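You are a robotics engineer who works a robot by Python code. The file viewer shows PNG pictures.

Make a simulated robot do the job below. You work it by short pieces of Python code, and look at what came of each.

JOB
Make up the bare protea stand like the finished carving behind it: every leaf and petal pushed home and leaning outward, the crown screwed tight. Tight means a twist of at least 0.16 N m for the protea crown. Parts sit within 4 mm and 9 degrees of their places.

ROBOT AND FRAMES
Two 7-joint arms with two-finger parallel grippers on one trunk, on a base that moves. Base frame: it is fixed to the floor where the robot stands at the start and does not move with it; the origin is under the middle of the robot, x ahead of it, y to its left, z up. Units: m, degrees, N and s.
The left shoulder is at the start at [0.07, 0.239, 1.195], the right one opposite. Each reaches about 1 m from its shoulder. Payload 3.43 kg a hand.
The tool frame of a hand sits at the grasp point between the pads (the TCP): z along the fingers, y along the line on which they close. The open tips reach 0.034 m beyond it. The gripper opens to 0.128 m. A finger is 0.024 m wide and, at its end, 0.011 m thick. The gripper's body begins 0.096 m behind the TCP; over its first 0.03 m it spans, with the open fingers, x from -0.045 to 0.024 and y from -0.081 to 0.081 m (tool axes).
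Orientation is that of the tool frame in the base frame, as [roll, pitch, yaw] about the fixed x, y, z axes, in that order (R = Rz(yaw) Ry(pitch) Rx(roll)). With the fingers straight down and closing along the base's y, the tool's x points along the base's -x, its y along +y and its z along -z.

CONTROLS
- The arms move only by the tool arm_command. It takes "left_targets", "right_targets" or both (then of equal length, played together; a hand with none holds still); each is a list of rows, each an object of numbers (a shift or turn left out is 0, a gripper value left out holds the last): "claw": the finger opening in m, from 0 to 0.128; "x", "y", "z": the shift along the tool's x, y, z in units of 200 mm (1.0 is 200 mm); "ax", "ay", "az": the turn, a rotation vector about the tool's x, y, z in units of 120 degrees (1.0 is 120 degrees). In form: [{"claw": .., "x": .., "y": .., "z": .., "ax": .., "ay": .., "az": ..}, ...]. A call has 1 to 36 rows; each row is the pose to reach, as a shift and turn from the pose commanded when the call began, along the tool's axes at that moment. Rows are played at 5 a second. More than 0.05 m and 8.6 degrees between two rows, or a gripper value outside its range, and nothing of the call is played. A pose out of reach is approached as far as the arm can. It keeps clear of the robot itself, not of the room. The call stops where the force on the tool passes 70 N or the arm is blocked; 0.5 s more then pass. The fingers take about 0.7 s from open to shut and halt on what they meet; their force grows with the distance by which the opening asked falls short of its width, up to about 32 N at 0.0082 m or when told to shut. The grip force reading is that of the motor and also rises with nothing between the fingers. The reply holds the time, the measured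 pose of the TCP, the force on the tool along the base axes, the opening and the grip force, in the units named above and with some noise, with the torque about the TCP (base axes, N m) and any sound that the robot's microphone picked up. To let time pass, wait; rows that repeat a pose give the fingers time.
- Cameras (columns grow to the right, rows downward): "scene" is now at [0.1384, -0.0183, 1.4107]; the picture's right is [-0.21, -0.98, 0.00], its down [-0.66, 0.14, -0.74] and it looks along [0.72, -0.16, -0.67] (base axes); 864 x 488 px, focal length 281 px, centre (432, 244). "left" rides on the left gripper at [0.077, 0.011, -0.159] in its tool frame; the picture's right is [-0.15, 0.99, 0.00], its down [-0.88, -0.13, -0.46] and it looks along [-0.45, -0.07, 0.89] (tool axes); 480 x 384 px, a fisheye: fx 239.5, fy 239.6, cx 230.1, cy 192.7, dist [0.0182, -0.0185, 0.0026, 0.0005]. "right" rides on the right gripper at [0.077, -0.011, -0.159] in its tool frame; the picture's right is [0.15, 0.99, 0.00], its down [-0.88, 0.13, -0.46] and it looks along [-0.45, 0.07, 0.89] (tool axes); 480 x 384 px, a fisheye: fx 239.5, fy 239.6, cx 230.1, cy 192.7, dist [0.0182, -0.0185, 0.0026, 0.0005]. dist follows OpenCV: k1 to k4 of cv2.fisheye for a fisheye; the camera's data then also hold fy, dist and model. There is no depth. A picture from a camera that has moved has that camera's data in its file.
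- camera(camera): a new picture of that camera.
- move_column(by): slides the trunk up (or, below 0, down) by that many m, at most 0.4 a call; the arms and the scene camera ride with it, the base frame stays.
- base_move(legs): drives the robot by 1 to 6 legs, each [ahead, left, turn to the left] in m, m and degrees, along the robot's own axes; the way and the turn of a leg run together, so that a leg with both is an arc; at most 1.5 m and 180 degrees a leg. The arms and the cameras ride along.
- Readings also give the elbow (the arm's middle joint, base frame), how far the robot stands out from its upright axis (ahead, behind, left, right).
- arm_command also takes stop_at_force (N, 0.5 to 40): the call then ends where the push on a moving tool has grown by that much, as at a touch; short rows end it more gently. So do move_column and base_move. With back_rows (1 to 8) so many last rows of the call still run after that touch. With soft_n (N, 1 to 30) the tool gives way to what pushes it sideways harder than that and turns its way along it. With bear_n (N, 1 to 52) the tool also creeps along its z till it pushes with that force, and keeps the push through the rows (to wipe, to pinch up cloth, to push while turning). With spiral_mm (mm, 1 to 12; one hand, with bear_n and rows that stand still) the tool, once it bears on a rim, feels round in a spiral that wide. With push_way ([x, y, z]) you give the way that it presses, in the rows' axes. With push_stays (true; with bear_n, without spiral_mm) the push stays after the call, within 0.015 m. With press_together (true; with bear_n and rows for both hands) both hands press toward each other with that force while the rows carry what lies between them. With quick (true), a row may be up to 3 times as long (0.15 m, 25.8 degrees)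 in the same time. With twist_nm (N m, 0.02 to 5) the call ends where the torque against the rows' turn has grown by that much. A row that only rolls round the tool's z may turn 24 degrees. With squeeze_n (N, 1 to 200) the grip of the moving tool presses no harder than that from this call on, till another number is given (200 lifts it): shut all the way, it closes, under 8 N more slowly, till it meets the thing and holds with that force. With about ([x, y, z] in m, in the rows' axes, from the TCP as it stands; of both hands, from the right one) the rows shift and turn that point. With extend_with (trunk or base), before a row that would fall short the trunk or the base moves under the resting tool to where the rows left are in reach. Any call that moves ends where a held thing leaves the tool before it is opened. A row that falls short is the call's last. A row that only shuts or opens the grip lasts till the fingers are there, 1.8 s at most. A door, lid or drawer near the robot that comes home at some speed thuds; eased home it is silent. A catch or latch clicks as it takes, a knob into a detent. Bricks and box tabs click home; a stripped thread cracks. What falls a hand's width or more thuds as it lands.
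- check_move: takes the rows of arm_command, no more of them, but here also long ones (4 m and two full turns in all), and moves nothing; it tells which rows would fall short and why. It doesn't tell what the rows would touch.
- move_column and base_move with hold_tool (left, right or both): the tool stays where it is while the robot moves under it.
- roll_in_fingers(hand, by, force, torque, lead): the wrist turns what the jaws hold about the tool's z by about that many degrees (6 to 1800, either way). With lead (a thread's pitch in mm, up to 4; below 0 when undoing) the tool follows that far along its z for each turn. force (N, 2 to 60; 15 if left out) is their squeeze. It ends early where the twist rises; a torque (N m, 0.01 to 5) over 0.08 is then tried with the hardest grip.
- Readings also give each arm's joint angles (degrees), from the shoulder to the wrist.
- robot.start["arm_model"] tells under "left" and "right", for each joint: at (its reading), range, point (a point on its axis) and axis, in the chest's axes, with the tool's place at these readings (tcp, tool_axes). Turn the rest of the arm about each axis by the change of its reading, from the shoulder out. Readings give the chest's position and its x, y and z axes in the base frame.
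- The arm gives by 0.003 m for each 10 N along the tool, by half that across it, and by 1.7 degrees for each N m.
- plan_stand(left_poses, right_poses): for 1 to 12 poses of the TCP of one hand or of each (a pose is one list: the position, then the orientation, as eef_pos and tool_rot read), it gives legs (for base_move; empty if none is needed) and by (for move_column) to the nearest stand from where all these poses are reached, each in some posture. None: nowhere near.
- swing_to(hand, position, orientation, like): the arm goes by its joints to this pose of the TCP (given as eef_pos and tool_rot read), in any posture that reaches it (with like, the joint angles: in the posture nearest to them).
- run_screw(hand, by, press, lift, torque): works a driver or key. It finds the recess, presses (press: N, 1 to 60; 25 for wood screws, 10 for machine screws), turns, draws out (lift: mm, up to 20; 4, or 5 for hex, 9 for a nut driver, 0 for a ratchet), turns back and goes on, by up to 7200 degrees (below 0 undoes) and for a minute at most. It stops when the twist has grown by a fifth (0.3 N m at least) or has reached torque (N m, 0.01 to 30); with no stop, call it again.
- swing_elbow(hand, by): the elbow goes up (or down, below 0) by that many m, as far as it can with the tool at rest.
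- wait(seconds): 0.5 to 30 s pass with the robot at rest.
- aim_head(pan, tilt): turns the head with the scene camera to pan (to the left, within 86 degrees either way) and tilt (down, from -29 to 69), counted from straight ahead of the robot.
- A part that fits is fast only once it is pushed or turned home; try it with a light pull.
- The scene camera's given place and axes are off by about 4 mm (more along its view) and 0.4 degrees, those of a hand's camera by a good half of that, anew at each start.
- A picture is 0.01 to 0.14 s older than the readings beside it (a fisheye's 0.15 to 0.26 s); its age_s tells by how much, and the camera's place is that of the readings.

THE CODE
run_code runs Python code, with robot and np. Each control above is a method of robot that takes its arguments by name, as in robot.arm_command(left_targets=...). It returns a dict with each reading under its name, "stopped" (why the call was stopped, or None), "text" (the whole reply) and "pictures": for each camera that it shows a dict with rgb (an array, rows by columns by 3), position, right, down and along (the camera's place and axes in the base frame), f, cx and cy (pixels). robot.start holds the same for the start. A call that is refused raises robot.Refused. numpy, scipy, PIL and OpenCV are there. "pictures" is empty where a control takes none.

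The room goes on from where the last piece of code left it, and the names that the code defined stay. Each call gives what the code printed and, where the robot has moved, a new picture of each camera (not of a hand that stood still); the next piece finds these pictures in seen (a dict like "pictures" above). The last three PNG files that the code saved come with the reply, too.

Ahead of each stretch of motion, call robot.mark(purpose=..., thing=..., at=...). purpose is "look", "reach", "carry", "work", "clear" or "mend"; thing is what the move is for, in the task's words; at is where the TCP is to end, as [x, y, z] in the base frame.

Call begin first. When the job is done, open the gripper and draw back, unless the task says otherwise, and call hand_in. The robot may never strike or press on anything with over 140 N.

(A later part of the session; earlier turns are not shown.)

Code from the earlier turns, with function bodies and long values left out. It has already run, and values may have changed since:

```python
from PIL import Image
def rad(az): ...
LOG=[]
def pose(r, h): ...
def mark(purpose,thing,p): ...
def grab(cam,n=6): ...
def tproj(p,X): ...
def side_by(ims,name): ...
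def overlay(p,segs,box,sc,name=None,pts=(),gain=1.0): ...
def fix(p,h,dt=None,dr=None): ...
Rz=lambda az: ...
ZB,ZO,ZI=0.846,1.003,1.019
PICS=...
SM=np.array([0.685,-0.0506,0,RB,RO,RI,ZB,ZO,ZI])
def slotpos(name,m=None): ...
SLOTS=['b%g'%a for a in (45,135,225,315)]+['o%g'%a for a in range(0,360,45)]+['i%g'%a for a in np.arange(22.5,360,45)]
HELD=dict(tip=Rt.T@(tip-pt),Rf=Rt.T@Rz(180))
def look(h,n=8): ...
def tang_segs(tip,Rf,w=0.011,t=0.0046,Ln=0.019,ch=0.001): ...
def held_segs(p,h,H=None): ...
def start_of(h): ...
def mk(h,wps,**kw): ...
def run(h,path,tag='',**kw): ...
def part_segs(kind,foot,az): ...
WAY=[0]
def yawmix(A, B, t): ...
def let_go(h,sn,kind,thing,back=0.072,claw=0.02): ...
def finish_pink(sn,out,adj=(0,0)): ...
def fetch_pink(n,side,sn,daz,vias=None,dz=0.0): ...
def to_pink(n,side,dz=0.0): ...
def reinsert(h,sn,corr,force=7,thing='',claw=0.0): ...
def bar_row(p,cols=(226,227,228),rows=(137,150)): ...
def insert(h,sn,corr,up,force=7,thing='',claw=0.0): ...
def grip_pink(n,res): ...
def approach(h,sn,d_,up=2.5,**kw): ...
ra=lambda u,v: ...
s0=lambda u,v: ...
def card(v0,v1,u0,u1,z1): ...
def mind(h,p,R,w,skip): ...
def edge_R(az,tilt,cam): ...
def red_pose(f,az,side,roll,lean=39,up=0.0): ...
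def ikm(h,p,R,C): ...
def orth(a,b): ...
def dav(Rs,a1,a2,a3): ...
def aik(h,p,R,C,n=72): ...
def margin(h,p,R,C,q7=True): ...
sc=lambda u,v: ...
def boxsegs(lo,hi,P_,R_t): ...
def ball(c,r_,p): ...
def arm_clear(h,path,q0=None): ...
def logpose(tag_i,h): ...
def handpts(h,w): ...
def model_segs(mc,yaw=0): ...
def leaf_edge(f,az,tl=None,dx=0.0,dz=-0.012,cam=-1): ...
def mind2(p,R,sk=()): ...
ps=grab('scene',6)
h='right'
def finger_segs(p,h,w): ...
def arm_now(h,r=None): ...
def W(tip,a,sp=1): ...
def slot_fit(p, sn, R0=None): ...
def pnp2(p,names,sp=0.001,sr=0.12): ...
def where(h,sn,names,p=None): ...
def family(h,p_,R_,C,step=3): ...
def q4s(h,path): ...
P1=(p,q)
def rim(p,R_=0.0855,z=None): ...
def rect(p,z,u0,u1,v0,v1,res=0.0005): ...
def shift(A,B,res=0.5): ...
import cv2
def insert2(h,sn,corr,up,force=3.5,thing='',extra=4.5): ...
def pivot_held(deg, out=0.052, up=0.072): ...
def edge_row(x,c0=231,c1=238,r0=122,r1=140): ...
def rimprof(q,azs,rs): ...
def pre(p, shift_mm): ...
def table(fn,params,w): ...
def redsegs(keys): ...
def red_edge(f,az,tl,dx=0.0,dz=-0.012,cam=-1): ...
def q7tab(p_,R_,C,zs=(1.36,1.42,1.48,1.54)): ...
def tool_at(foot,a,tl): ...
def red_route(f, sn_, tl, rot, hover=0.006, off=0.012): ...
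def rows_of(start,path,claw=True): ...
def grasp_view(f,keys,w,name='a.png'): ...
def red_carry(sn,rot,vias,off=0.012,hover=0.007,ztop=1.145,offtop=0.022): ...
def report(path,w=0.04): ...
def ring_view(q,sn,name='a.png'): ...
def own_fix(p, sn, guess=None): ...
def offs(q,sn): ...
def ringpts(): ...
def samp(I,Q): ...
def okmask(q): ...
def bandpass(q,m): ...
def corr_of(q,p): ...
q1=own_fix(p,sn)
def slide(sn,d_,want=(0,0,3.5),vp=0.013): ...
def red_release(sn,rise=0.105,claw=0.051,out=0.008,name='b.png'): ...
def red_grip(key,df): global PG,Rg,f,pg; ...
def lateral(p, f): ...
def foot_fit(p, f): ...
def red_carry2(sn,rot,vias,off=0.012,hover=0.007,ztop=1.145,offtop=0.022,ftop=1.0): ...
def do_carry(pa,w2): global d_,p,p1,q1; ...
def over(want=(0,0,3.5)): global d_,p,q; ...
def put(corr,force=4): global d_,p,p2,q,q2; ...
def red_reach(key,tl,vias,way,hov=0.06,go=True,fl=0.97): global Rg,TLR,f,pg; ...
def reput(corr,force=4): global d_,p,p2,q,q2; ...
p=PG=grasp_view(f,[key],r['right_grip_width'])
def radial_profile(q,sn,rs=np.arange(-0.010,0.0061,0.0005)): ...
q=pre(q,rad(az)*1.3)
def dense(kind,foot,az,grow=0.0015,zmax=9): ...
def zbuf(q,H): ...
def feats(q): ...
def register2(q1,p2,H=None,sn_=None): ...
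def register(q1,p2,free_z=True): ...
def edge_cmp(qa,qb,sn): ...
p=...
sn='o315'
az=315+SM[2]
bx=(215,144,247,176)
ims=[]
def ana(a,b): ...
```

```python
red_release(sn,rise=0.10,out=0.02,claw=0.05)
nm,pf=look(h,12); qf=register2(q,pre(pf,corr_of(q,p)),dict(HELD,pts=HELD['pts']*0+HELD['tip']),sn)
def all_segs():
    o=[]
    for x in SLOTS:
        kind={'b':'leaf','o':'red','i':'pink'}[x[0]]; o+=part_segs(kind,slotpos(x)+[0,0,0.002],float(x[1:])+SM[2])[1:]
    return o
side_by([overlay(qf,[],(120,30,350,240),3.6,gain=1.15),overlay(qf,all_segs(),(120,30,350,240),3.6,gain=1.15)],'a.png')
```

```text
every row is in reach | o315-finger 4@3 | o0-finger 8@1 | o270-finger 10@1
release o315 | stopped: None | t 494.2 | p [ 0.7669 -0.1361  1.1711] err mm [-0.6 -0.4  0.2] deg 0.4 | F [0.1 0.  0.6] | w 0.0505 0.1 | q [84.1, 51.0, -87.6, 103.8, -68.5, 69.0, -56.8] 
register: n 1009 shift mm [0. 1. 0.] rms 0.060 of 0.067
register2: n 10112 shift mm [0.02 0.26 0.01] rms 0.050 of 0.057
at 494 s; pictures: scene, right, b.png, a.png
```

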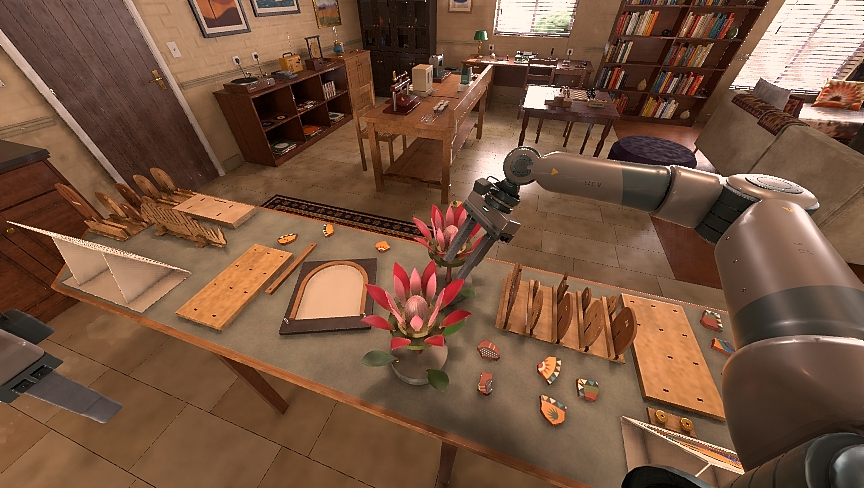

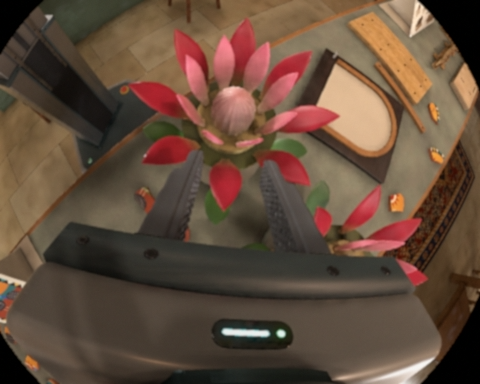

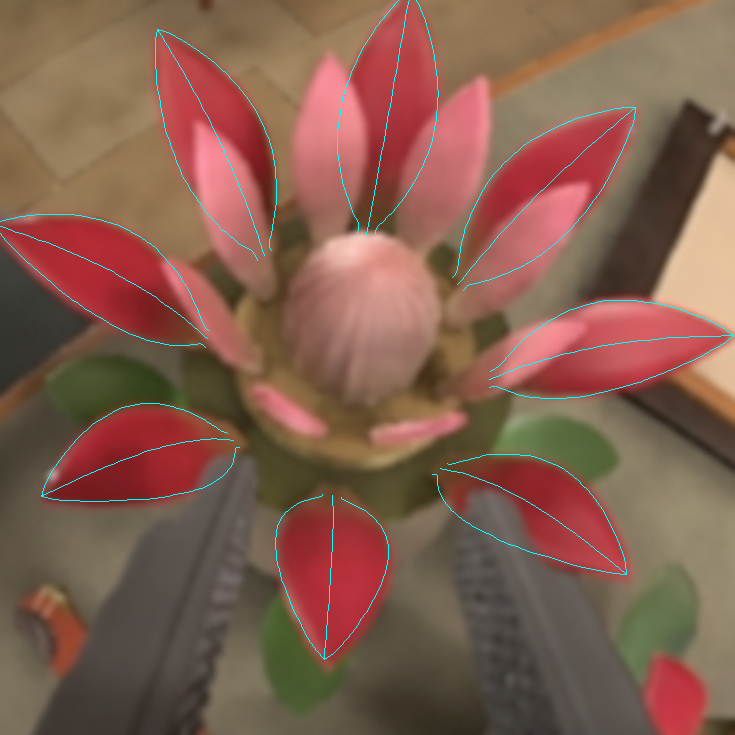

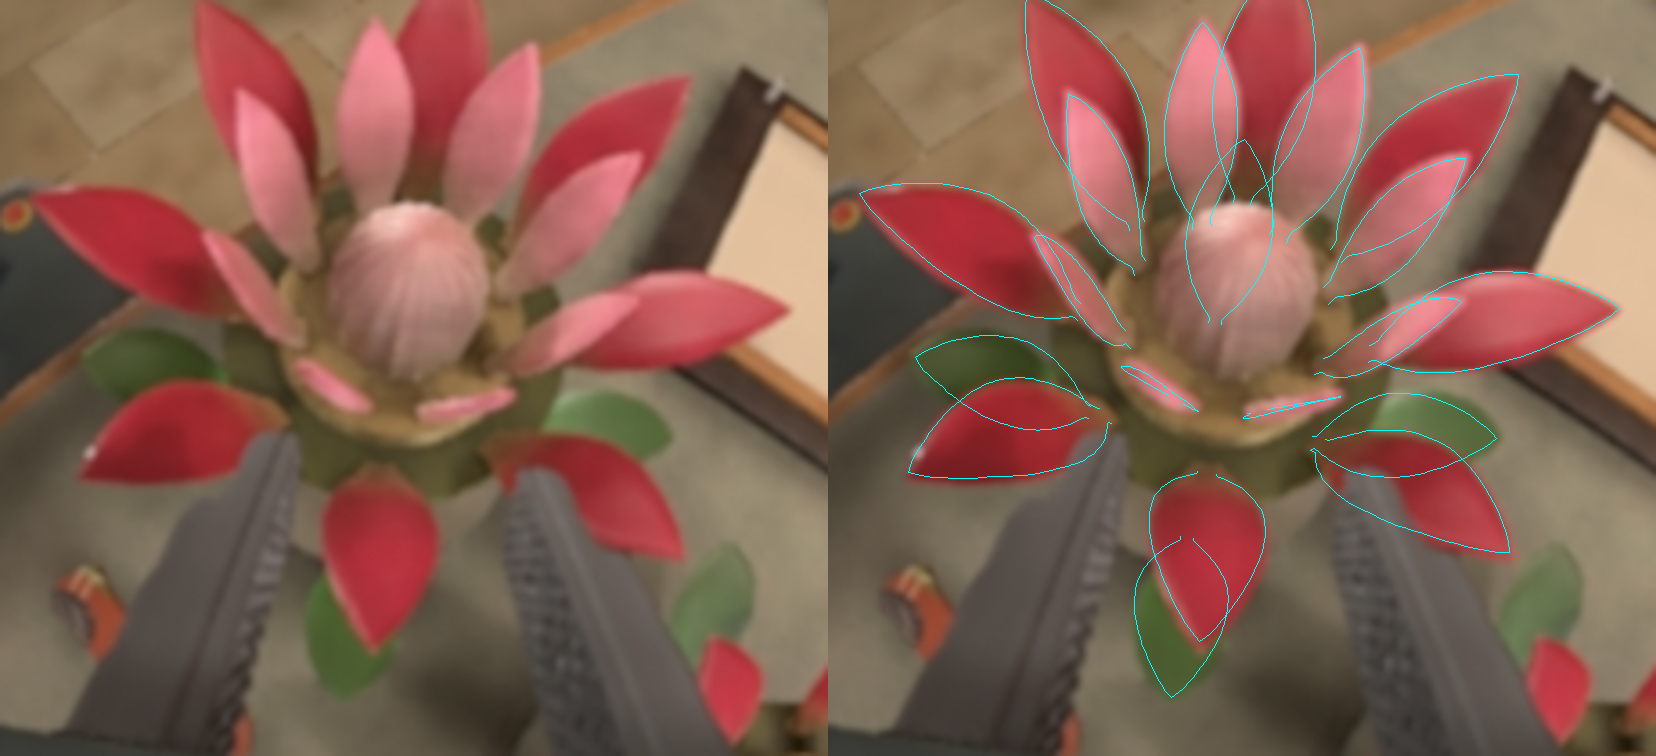

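```python
cur=start_of(h); WAY[0]=0; Re=edge_R(290,12,-1)
wps=[(cur[0]+np.array([0.012,-0.05,0.04]),yawmix(cur[1],Re,0.2),0.06),(np.array([0.68,-0.46,1.22]),Re,0.10)]
path=mk(h,wps); ok=report(path)
if ok:
    mark('clear','protea stand',path[-1][0]); r=run(h,path,'draw back')
    psf=grab('scene',16)
    c_=tproj(psf,np.r_[SM[:2],1.0]); bx=(int(c_[0]-70),int(c_[1]-125),int(c_[0]+90),int(c_[1]+80))
    side_by([overlay(psf,[],bx,5),overlay(psf,all_segs(),bx,5)],'a.png')
    print({k:r[k] for k in r if 'grip_width' in k or 'grasp_force' in k}); print(pose(r,'left')[0],pose(r,'right')[0])
```

```text
10 every row is in reach
table-finger 363@1 | table-body 465@1 | table-wrist 521@1 | table-cam 562@1
('forearm - 9000@9 ikerr 0.000 elbow [ 0.56 -0.82  1.42]', array([ 88.2165,  96.4293, -80.8685, 138.3866, -76.938 ,  85.2432, -37.7755]))
[103, 106, 111, 117, 122, 127, 131, 134, 137, 138]
draw back | stopped: None | t 497.5 | p [ 0.6821 -0.4585  1.2219] err mm [2.1 1.5 1.9] deg 0.2 | F [-0.3  0.4  0.4] | w 0.0996 0.0 | q [92.0, 96.4, -83.2, 138.6, -76.3, 86.5, -37.4] 
{'left_grip_width': 0.0602, 'left_grasp_force': 0.0, 'right_grip_width': 0.0996, 'right_grasp_force': 0.0}
[0.2999 0.2887 1.2226] [ 0.6821 -0.4585  1.2219]
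at 498 s; pictures: scene, right, a.png
```

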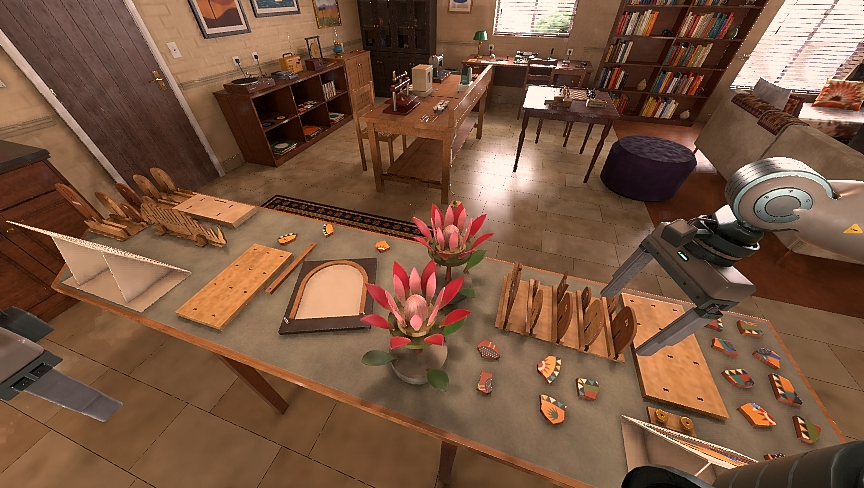

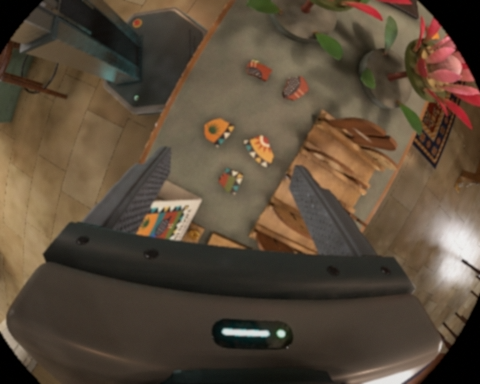

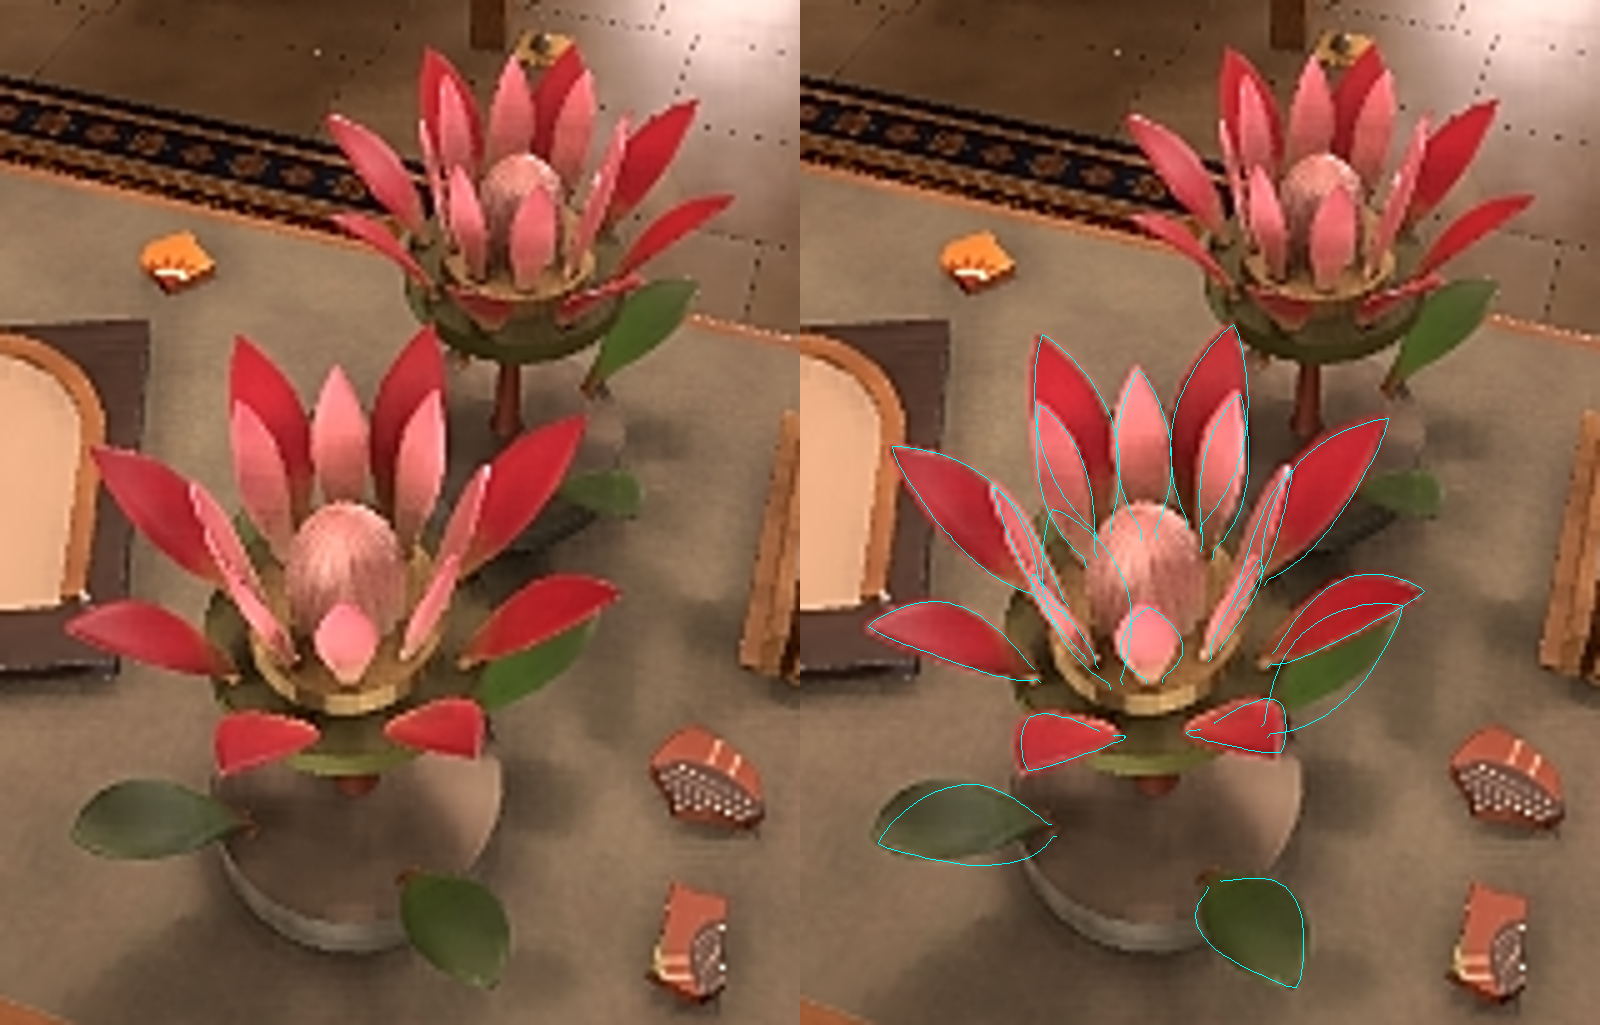

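```python
def leafseg(x): return part_segs('leaf',slotpos(x)+[0,0,0.002],float(x[1:])+SM[2])+tang_segs(slotpos(x)-[0,0,0.017],Rz(float(x[1:])+SM[2]))[1:2]
q86=pnp2(fix(*PICS['R86'][:2]),['b225','o315','o0'])[0]
ims=[overlay(P1[1],leafseg('b135'),(75,0,205,80),6,gain=1.3),overlay(q86,leafseg('b45'),(295,45,425,125),6,gain=1.3),overlay(P1[1],leafseg('b315'),(285,35,415,115),6,gain=1.3)]
pl=grab('left',10); pl=fix(pl,'left'); c_=tproj(pl,np.r_[SM[:2],0.95]); print(c_)
im=Image.new('RGB',(1560,960)); im.paste(ims[0],(0,0)); im.paste(ims[1],(780,0)); im.paste(ims[2],(0,480)); im.paste(Image.fromarray(pl['rgb']).resize((600,480)),(780,480)); im.save('a.png')
```

```text
[130.7676 281.0439]
at 498 s; pictures: a.png
```

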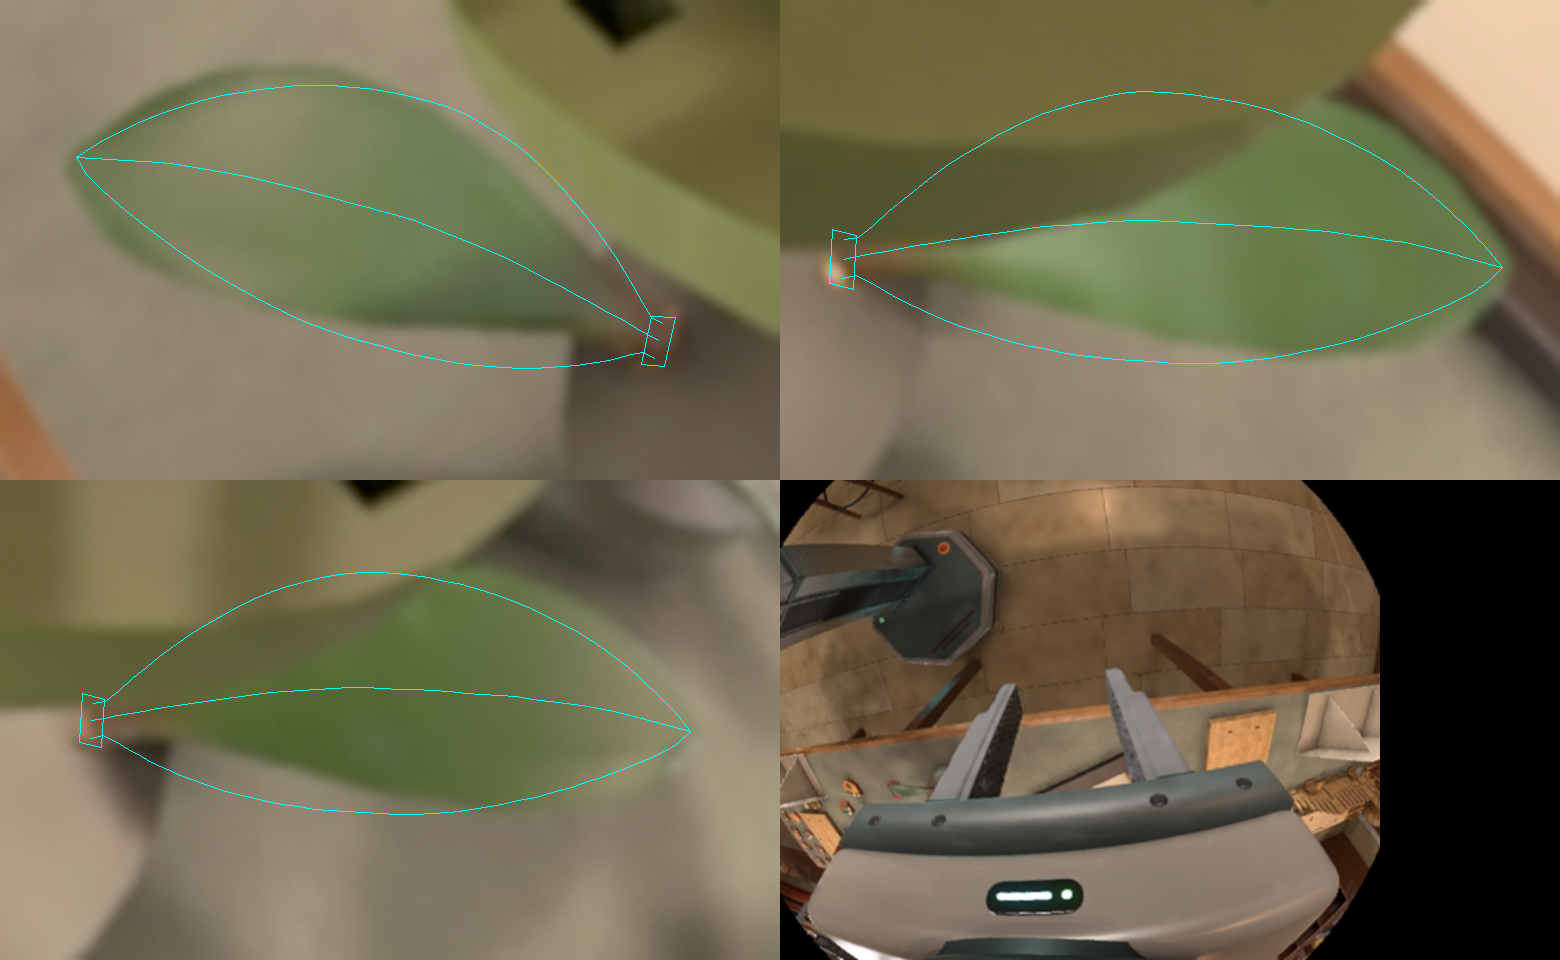

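```python
ims=[Image.fromarray(np.clip(rect(x,0.812,0.46,1.16,-1.05,0.95,0.0013)[::-1,::-1],0,255).astype(np.uint8)) for x in (ps,psf)]
im=Image.new('RGB',(ims[0].width,ims[0].height*2)); im.paste(ims[0],(0,0)); im.paste(ims[1],(0,ims[0].height)); im.save('a.png')
print([(t,[r_[k] for k in r_ if 'sound' in k or 'heard' in k]) for t,r_ in LOG if any('sound' in k or 'heard' in k for k in r_)])
print(set(t for t,r_ in LOG if 'thud' in r_['text'] or 'crack' in r_['text']))
```

```text
[]
set()
at 498 s; pictures: a.png
```

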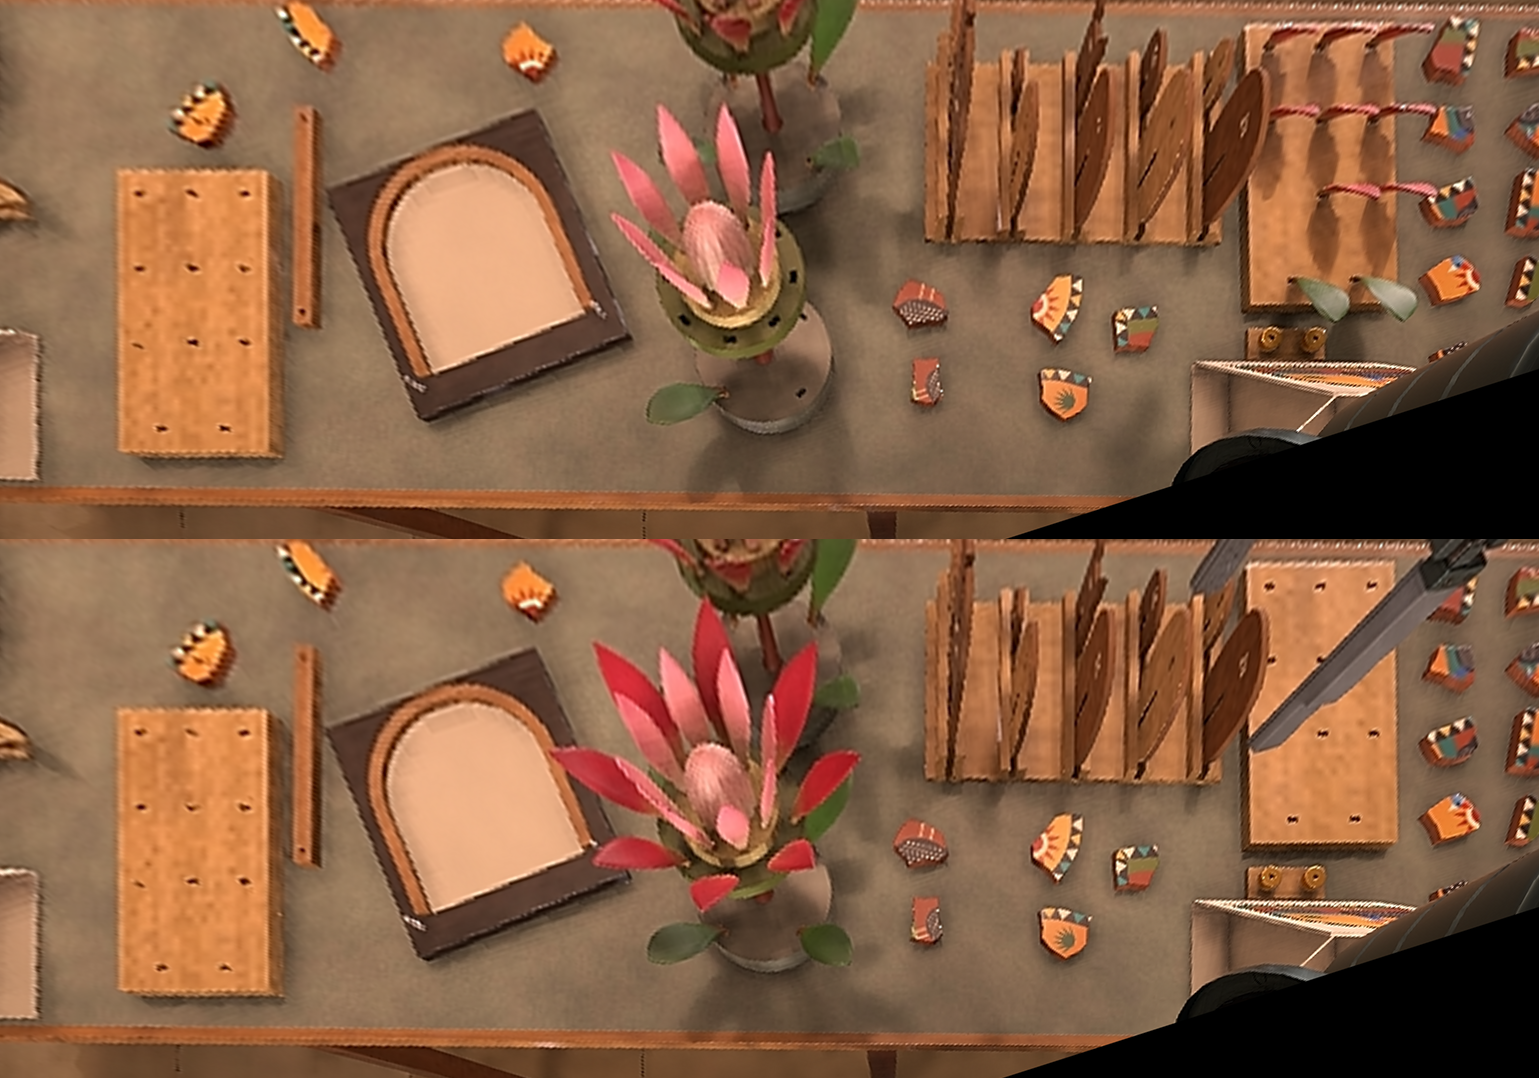

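Request:
hand_in()

```text
Handed in.
```

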